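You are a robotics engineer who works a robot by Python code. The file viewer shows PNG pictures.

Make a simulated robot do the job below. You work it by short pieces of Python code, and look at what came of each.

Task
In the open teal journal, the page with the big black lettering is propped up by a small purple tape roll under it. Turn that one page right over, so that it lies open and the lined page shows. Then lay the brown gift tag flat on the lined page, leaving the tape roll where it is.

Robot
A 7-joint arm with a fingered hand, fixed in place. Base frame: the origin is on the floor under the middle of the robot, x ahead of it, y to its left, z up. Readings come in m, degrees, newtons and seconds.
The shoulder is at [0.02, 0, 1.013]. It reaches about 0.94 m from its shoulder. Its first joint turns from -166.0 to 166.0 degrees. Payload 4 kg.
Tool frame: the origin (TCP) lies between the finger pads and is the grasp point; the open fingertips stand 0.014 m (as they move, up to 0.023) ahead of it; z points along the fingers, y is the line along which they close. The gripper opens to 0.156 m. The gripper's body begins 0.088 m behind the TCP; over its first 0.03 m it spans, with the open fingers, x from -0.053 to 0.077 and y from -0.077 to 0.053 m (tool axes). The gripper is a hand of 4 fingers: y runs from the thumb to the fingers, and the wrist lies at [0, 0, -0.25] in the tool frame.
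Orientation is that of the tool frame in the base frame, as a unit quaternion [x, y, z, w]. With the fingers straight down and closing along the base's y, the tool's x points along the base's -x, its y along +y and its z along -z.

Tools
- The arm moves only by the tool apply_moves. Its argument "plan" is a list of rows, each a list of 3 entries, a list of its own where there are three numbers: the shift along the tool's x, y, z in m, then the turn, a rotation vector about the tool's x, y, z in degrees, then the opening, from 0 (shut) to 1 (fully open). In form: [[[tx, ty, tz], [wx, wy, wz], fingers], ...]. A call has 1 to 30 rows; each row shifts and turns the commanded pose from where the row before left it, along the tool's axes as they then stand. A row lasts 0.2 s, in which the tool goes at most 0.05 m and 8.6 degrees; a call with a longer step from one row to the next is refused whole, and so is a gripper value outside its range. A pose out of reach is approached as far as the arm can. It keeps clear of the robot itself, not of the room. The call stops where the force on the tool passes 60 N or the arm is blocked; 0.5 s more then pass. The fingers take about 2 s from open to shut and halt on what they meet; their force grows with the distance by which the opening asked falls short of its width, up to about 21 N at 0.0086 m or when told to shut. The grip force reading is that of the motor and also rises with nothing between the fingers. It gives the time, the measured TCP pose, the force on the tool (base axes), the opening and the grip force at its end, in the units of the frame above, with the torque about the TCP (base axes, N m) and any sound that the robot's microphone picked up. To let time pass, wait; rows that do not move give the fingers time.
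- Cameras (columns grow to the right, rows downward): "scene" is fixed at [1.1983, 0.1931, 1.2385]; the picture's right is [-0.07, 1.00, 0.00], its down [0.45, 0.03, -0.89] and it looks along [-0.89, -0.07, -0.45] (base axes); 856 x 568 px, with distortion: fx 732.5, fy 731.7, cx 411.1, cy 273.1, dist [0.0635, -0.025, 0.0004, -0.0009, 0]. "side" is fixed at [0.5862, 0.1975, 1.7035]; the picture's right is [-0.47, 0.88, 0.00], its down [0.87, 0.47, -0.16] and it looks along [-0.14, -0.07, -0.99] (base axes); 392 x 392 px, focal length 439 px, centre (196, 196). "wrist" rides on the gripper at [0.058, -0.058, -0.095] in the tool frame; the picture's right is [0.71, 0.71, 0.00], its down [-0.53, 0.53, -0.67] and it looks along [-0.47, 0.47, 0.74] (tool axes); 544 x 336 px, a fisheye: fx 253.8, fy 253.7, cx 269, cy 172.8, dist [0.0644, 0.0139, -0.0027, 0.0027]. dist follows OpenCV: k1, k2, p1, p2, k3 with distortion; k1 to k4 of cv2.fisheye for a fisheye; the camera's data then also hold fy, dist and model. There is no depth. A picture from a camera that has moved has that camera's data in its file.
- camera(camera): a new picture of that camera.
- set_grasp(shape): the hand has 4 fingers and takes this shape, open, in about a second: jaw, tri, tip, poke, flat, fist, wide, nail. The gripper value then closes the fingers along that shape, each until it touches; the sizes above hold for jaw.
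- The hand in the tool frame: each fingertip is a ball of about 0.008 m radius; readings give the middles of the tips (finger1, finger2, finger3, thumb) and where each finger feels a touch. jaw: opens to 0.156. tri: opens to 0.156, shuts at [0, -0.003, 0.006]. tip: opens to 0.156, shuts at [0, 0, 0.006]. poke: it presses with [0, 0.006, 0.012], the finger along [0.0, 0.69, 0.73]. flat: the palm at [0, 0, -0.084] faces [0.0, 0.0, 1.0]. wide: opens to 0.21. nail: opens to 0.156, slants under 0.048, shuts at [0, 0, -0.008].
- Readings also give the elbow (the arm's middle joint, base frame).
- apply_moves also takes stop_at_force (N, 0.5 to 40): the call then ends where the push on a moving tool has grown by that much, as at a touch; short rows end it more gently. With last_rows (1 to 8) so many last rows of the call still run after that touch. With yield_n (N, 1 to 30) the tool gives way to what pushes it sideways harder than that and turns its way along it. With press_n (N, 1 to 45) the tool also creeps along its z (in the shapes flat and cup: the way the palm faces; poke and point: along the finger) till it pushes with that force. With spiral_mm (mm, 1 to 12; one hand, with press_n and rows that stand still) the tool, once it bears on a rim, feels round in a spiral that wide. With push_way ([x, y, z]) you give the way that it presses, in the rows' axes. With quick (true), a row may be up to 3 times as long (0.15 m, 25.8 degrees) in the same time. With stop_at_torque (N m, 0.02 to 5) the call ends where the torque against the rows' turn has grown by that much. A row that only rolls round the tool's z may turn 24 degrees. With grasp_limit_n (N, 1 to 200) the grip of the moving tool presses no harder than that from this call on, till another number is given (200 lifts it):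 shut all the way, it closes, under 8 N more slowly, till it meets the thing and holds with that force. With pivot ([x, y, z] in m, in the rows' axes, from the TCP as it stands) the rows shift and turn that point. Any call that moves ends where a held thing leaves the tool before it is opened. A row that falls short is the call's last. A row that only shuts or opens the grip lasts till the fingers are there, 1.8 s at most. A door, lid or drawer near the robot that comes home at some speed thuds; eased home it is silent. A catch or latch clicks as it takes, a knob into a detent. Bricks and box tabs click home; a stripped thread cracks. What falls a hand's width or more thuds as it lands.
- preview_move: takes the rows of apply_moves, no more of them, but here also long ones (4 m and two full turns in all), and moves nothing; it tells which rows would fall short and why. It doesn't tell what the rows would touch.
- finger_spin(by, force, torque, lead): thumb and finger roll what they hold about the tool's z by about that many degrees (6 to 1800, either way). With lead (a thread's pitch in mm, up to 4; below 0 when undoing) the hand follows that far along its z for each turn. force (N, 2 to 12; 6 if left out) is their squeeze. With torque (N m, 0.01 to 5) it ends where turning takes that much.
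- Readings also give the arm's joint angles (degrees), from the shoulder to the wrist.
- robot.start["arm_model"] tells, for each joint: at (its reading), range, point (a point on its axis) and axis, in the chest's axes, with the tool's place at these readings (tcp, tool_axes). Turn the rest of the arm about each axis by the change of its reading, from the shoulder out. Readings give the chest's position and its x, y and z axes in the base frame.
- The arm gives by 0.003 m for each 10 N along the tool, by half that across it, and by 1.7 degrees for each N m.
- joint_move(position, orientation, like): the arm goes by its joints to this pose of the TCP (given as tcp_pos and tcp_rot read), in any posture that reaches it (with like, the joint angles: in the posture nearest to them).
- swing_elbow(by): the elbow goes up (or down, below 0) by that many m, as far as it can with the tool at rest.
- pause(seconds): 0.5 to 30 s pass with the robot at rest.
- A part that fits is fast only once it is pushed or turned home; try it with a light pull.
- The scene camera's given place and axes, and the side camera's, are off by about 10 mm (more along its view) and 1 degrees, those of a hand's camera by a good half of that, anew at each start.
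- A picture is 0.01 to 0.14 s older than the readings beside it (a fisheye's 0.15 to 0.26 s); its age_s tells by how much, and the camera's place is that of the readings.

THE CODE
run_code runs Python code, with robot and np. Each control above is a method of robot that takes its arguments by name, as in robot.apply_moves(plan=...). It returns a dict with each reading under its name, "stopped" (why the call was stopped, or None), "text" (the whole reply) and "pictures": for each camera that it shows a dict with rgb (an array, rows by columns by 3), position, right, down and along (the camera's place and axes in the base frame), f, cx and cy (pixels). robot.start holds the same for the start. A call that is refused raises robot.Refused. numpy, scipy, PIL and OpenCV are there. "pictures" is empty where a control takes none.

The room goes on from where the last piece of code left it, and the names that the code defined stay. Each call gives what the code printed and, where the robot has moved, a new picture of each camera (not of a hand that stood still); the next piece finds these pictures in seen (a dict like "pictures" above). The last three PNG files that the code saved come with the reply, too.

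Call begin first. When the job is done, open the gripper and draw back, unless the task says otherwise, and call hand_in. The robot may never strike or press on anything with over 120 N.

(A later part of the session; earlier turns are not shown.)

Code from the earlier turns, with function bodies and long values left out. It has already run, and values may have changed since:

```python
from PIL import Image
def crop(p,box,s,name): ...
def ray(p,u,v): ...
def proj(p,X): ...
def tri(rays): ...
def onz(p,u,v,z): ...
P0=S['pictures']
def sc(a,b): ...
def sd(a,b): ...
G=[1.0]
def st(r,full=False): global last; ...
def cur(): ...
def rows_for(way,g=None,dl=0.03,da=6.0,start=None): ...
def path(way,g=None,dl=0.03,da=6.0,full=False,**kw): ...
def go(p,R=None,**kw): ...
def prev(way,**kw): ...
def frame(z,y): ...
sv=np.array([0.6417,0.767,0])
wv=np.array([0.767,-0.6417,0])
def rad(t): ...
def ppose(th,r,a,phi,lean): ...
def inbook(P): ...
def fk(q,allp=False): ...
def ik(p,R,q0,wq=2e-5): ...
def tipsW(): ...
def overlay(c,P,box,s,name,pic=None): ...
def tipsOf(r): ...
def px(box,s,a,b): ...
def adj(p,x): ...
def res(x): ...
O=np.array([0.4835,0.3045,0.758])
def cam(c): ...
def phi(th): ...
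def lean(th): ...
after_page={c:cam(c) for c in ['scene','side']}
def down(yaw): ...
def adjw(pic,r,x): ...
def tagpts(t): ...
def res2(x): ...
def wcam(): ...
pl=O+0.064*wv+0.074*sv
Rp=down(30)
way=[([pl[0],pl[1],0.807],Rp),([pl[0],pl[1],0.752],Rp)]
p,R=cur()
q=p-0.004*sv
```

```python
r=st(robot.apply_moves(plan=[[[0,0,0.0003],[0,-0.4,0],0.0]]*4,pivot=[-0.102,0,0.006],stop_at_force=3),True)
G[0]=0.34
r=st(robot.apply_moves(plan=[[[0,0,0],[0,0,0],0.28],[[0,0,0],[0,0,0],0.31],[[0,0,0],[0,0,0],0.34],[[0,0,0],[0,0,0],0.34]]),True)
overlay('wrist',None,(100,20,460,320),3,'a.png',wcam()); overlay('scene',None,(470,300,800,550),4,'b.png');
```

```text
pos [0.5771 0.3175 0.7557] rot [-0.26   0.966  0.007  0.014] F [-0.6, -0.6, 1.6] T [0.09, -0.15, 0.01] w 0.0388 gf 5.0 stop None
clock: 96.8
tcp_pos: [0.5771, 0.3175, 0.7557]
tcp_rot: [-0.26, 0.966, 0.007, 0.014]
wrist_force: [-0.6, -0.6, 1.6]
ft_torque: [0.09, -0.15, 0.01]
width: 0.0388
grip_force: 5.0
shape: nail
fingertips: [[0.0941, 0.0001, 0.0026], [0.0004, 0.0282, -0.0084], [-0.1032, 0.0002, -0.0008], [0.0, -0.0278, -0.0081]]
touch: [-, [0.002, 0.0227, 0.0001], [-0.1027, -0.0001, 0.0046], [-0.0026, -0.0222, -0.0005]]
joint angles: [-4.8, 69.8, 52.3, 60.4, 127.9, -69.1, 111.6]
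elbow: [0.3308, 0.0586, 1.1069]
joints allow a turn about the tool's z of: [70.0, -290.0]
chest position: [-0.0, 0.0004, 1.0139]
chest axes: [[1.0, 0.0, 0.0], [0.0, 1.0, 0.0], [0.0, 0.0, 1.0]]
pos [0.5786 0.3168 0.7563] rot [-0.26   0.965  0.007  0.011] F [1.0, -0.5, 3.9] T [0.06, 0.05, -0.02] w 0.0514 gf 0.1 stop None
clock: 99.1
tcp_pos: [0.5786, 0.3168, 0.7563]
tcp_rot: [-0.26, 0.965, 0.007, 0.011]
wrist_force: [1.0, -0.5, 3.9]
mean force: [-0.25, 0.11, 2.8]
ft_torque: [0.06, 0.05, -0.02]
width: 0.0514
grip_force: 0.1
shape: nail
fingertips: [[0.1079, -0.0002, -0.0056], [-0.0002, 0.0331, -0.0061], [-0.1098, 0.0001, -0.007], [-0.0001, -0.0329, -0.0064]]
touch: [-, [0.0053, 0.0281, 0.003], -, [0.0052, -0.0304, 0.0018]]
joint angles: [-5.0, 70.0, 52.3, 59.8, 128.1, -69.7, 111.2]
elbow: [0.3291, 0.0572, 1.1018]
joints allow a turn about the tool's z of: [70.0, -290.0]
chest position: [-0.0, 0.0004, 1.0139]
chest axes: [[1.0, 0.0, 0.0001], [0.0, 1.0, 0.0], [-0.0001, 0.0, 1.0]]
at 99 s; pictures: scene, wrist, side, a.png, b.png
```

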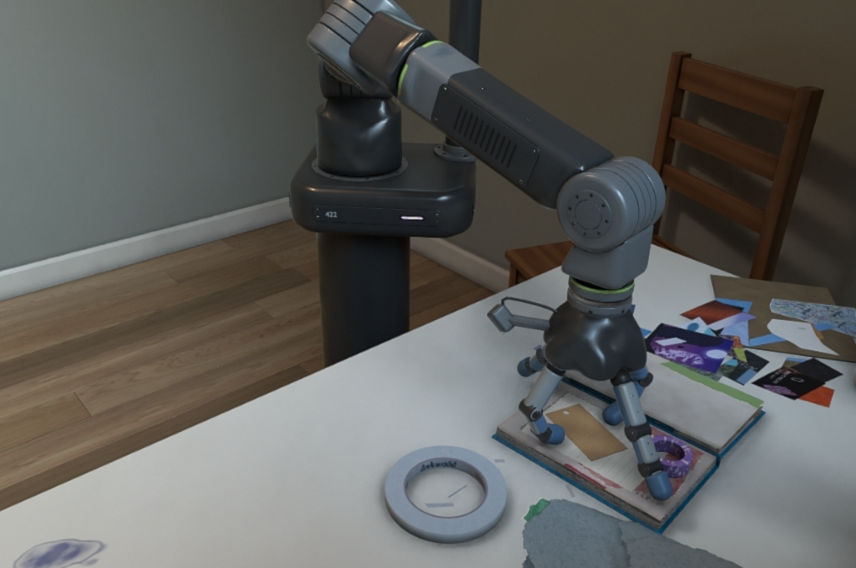

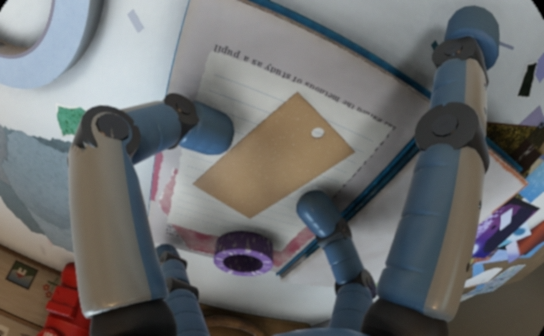

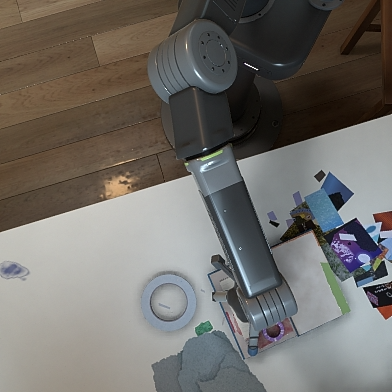

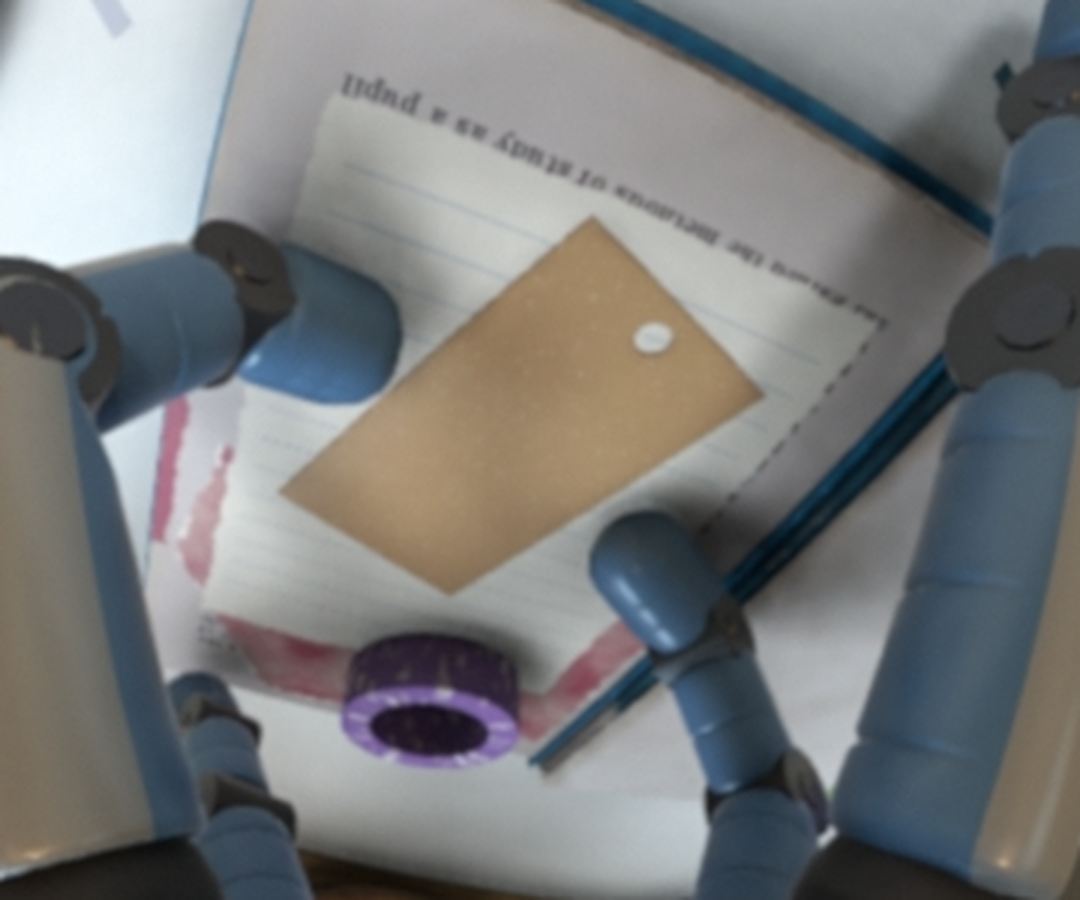

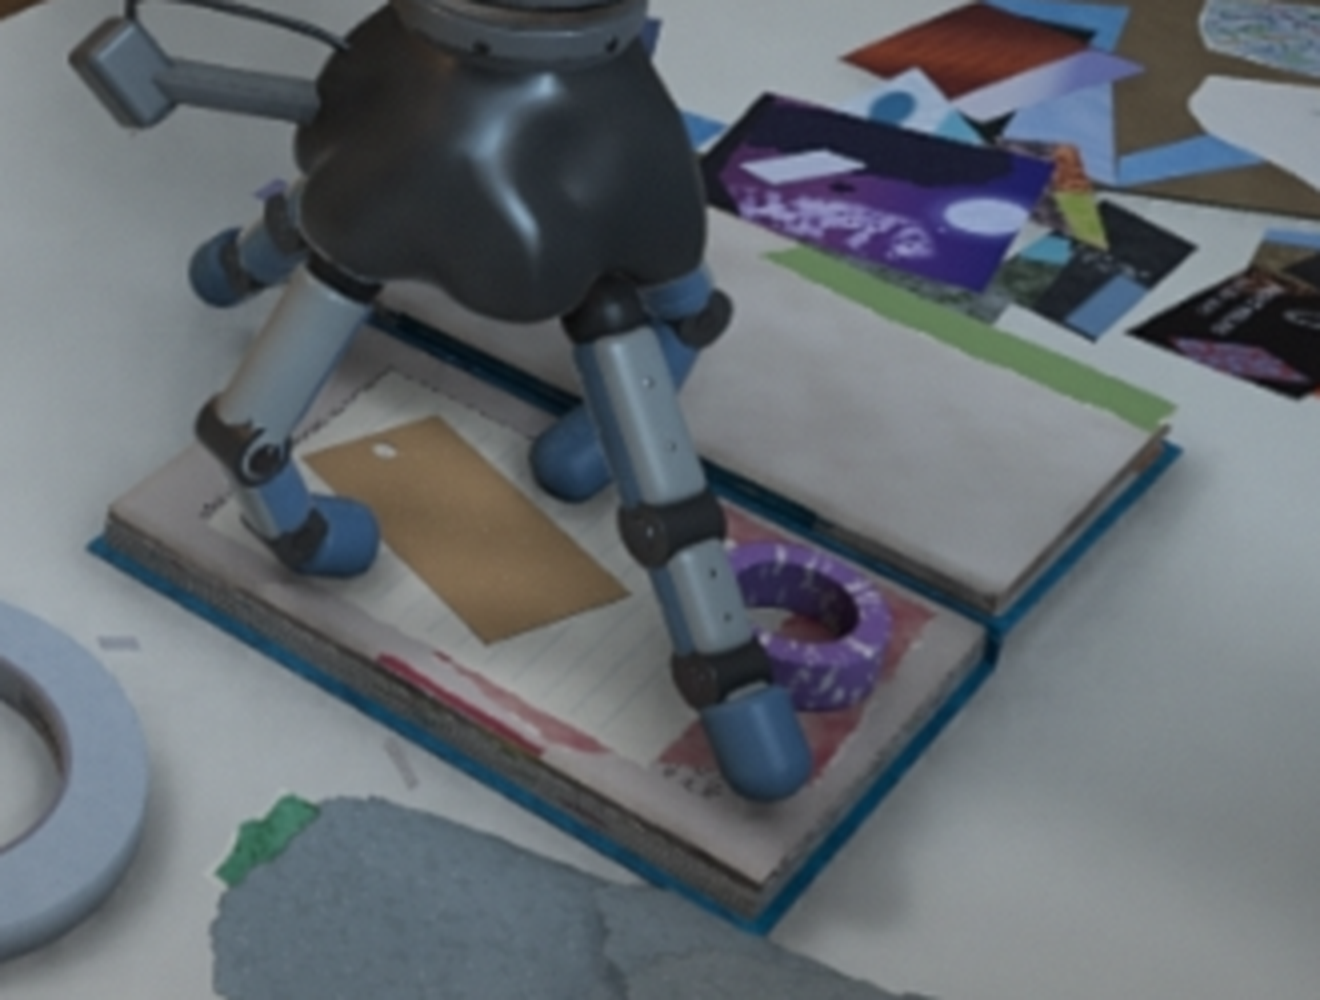

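```python
p,R=cur()
r=go(p+[0,0,0.03],R,dl=0.005)
r=path([(p+[0,0,0.12],down(30)),([0.55,0.02,0.98],down(10))],dl=0.025)
G[0]=1.0
r=st(robot.apply_moves(plan=[[[0,0,0],[0,0,0],1.0]]*3))
r=st(robot.pause(seconds=3),True)
fs=overlay('scene',None,(470,300,800,550),4,'a.png'); fd=overlay('side',None,(190,210,370,380),6,'b.png')
d=np.abs(fs['rgb'].astype(int)-P0['scene']['rgb'].astype(int)).clip(0,85)*3
Image.fromarray(d.astype(np.uint8)).save('c.png')
```

```text
pos [0.5775 0.3185 0.7859] rot [-0.26   0.965  0.006  0.01 ] F [0.3, 0.4, 0.3] T [-0.03, -0.03, -0.01] w 0.0536 gf 0.0 stop None
pos [0.5493 0.0191 0.9807] rot [-0.085  0.996 -0.003  0.003] F [-0.7, 0.3, -0.3] T [-0.01, 0.02, 0.0] w 0.0532 gf 0.0 stop None
pos [0.5488 0.0192 0.9806] rot [-0.087  0.996 -0.001  0.003] F [0.7, -0.7, -0.3] T [0.01, -0.03, 0.0] w 0.1561 gf 0.0 stop None
pos [0.5488 0.0192 0.9806] rot [-0.087  0.996 -0.001  0.003] F [-0.1, 0.3, -0.3] T [0.04, -0.02, 0.02] w 0.1561 gf 0.1 stop None
clock: 109.9
tcp_pos: [0.5488, 0.0192, 0.9806]
tcp_rot: [-0.087, 0.996, -0.001, 0.003]
wrist_force: [-0.1, 0.3, -0.3]
mean force: [0.3, -0.05, -0.22]
ft_torque: [0.04, -0.02, 0.02]
width: 0.1561
grip_force: 0.1
shape: nail
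fingertips: [[0.1072, -0.0002, -0.0044], [-0.0001, 0.0862, 0.0078], [-0.114, -0.0005, -0.011], [-0.0003, -0.0856, 0.007]]
joint angles: [39.5, 38.2, 63.5, 81.7, 145.7, -80.5, 104.3]
elbow: [0.2062, -0.1074, 1.2574]
chest position: [-0.0, 0.0004, 1.0139]
chest axes: [[1.0, 0.0, 0.0], [0.0, 1.0, 0.0], [0.0, 0.0, 1.0]]
at 110 s; pictures: scene, wrist, side, a.png, b.png, c.png
```

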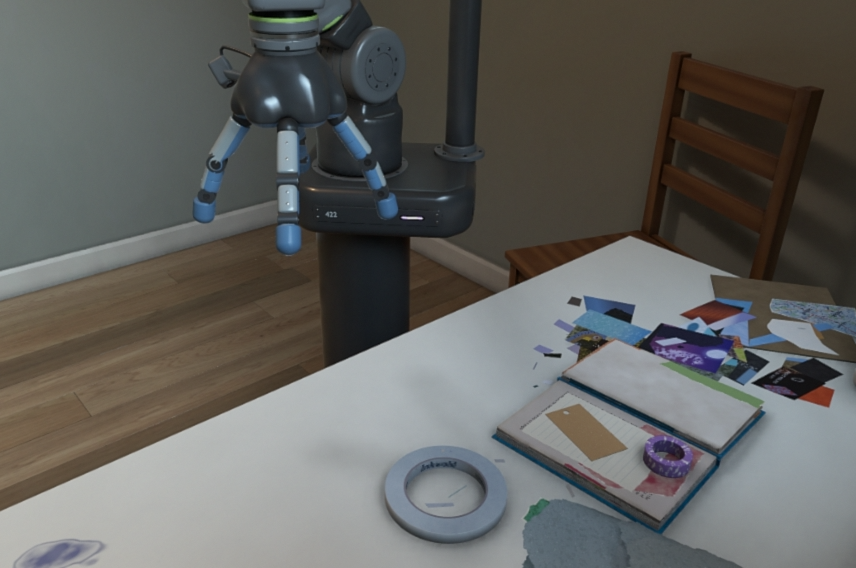

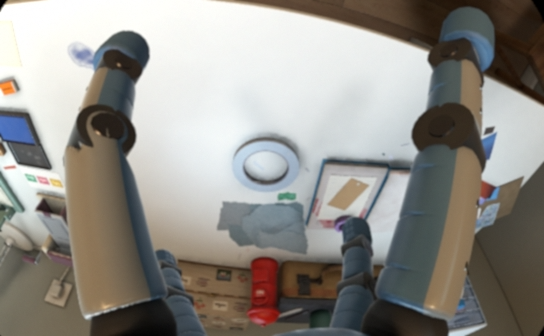

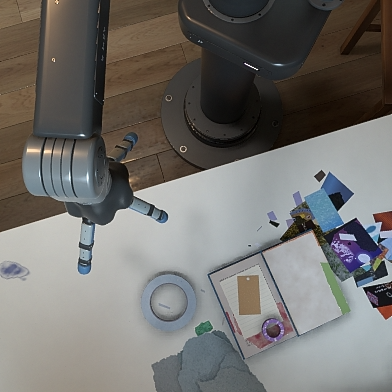

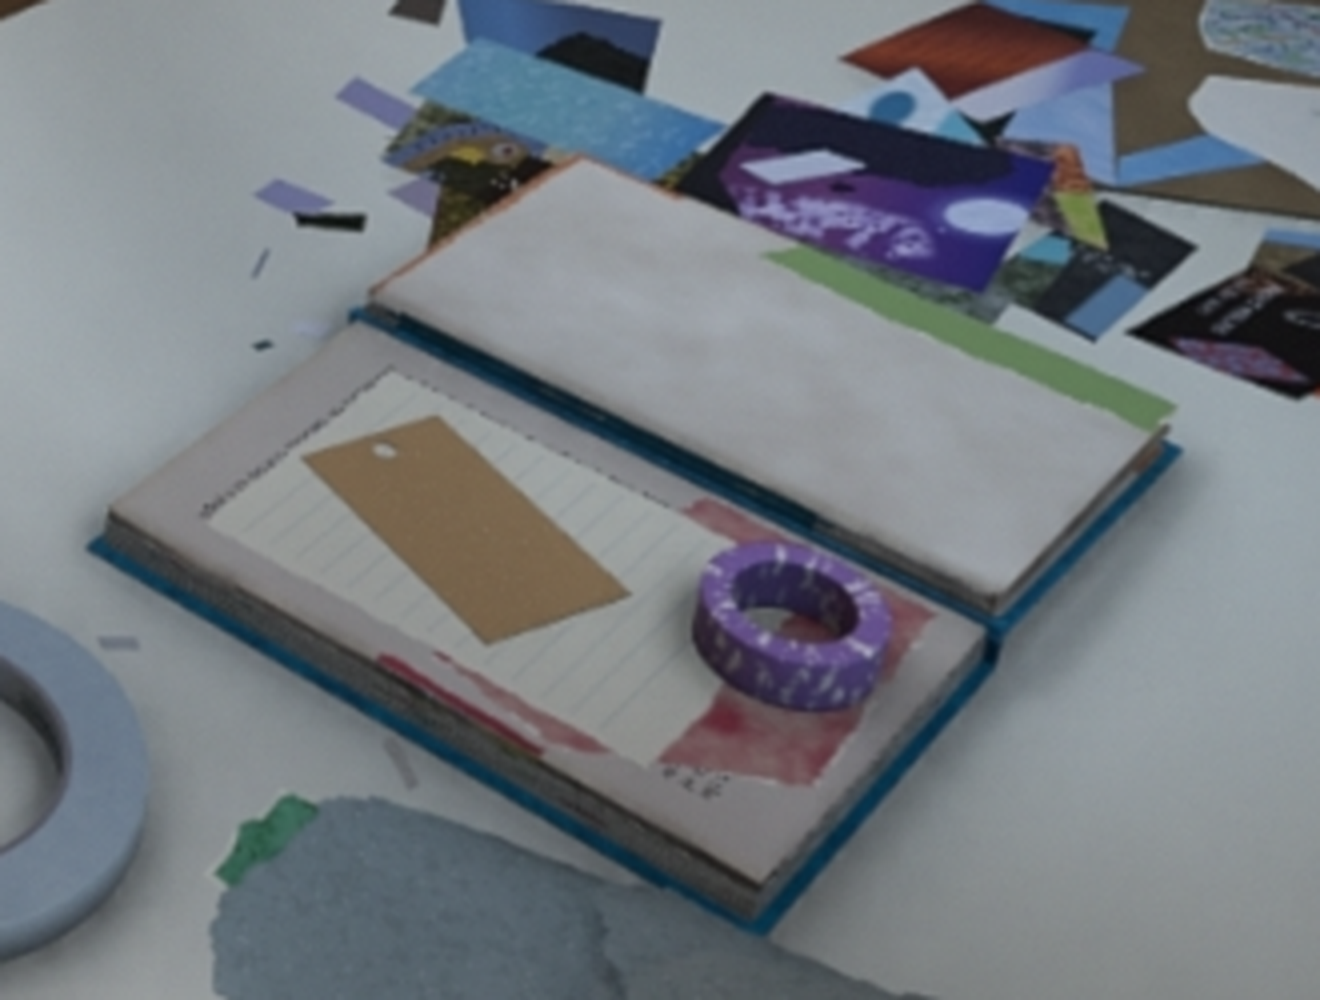

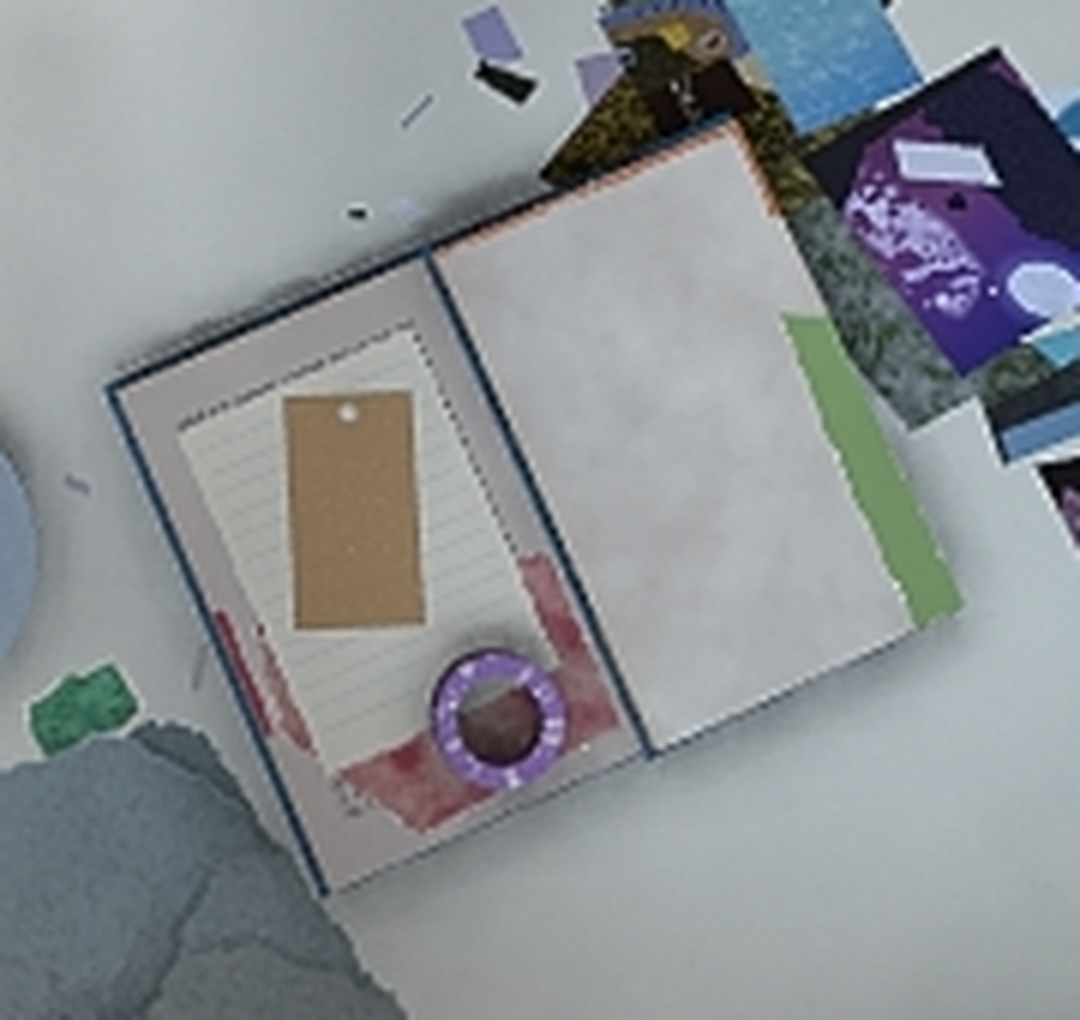

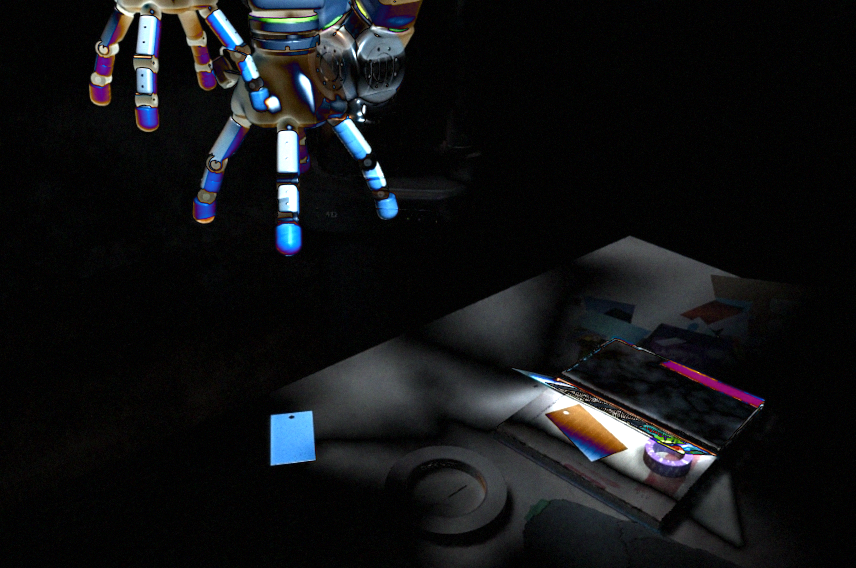

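Request:
hand_in()

```text
Handed in.
```

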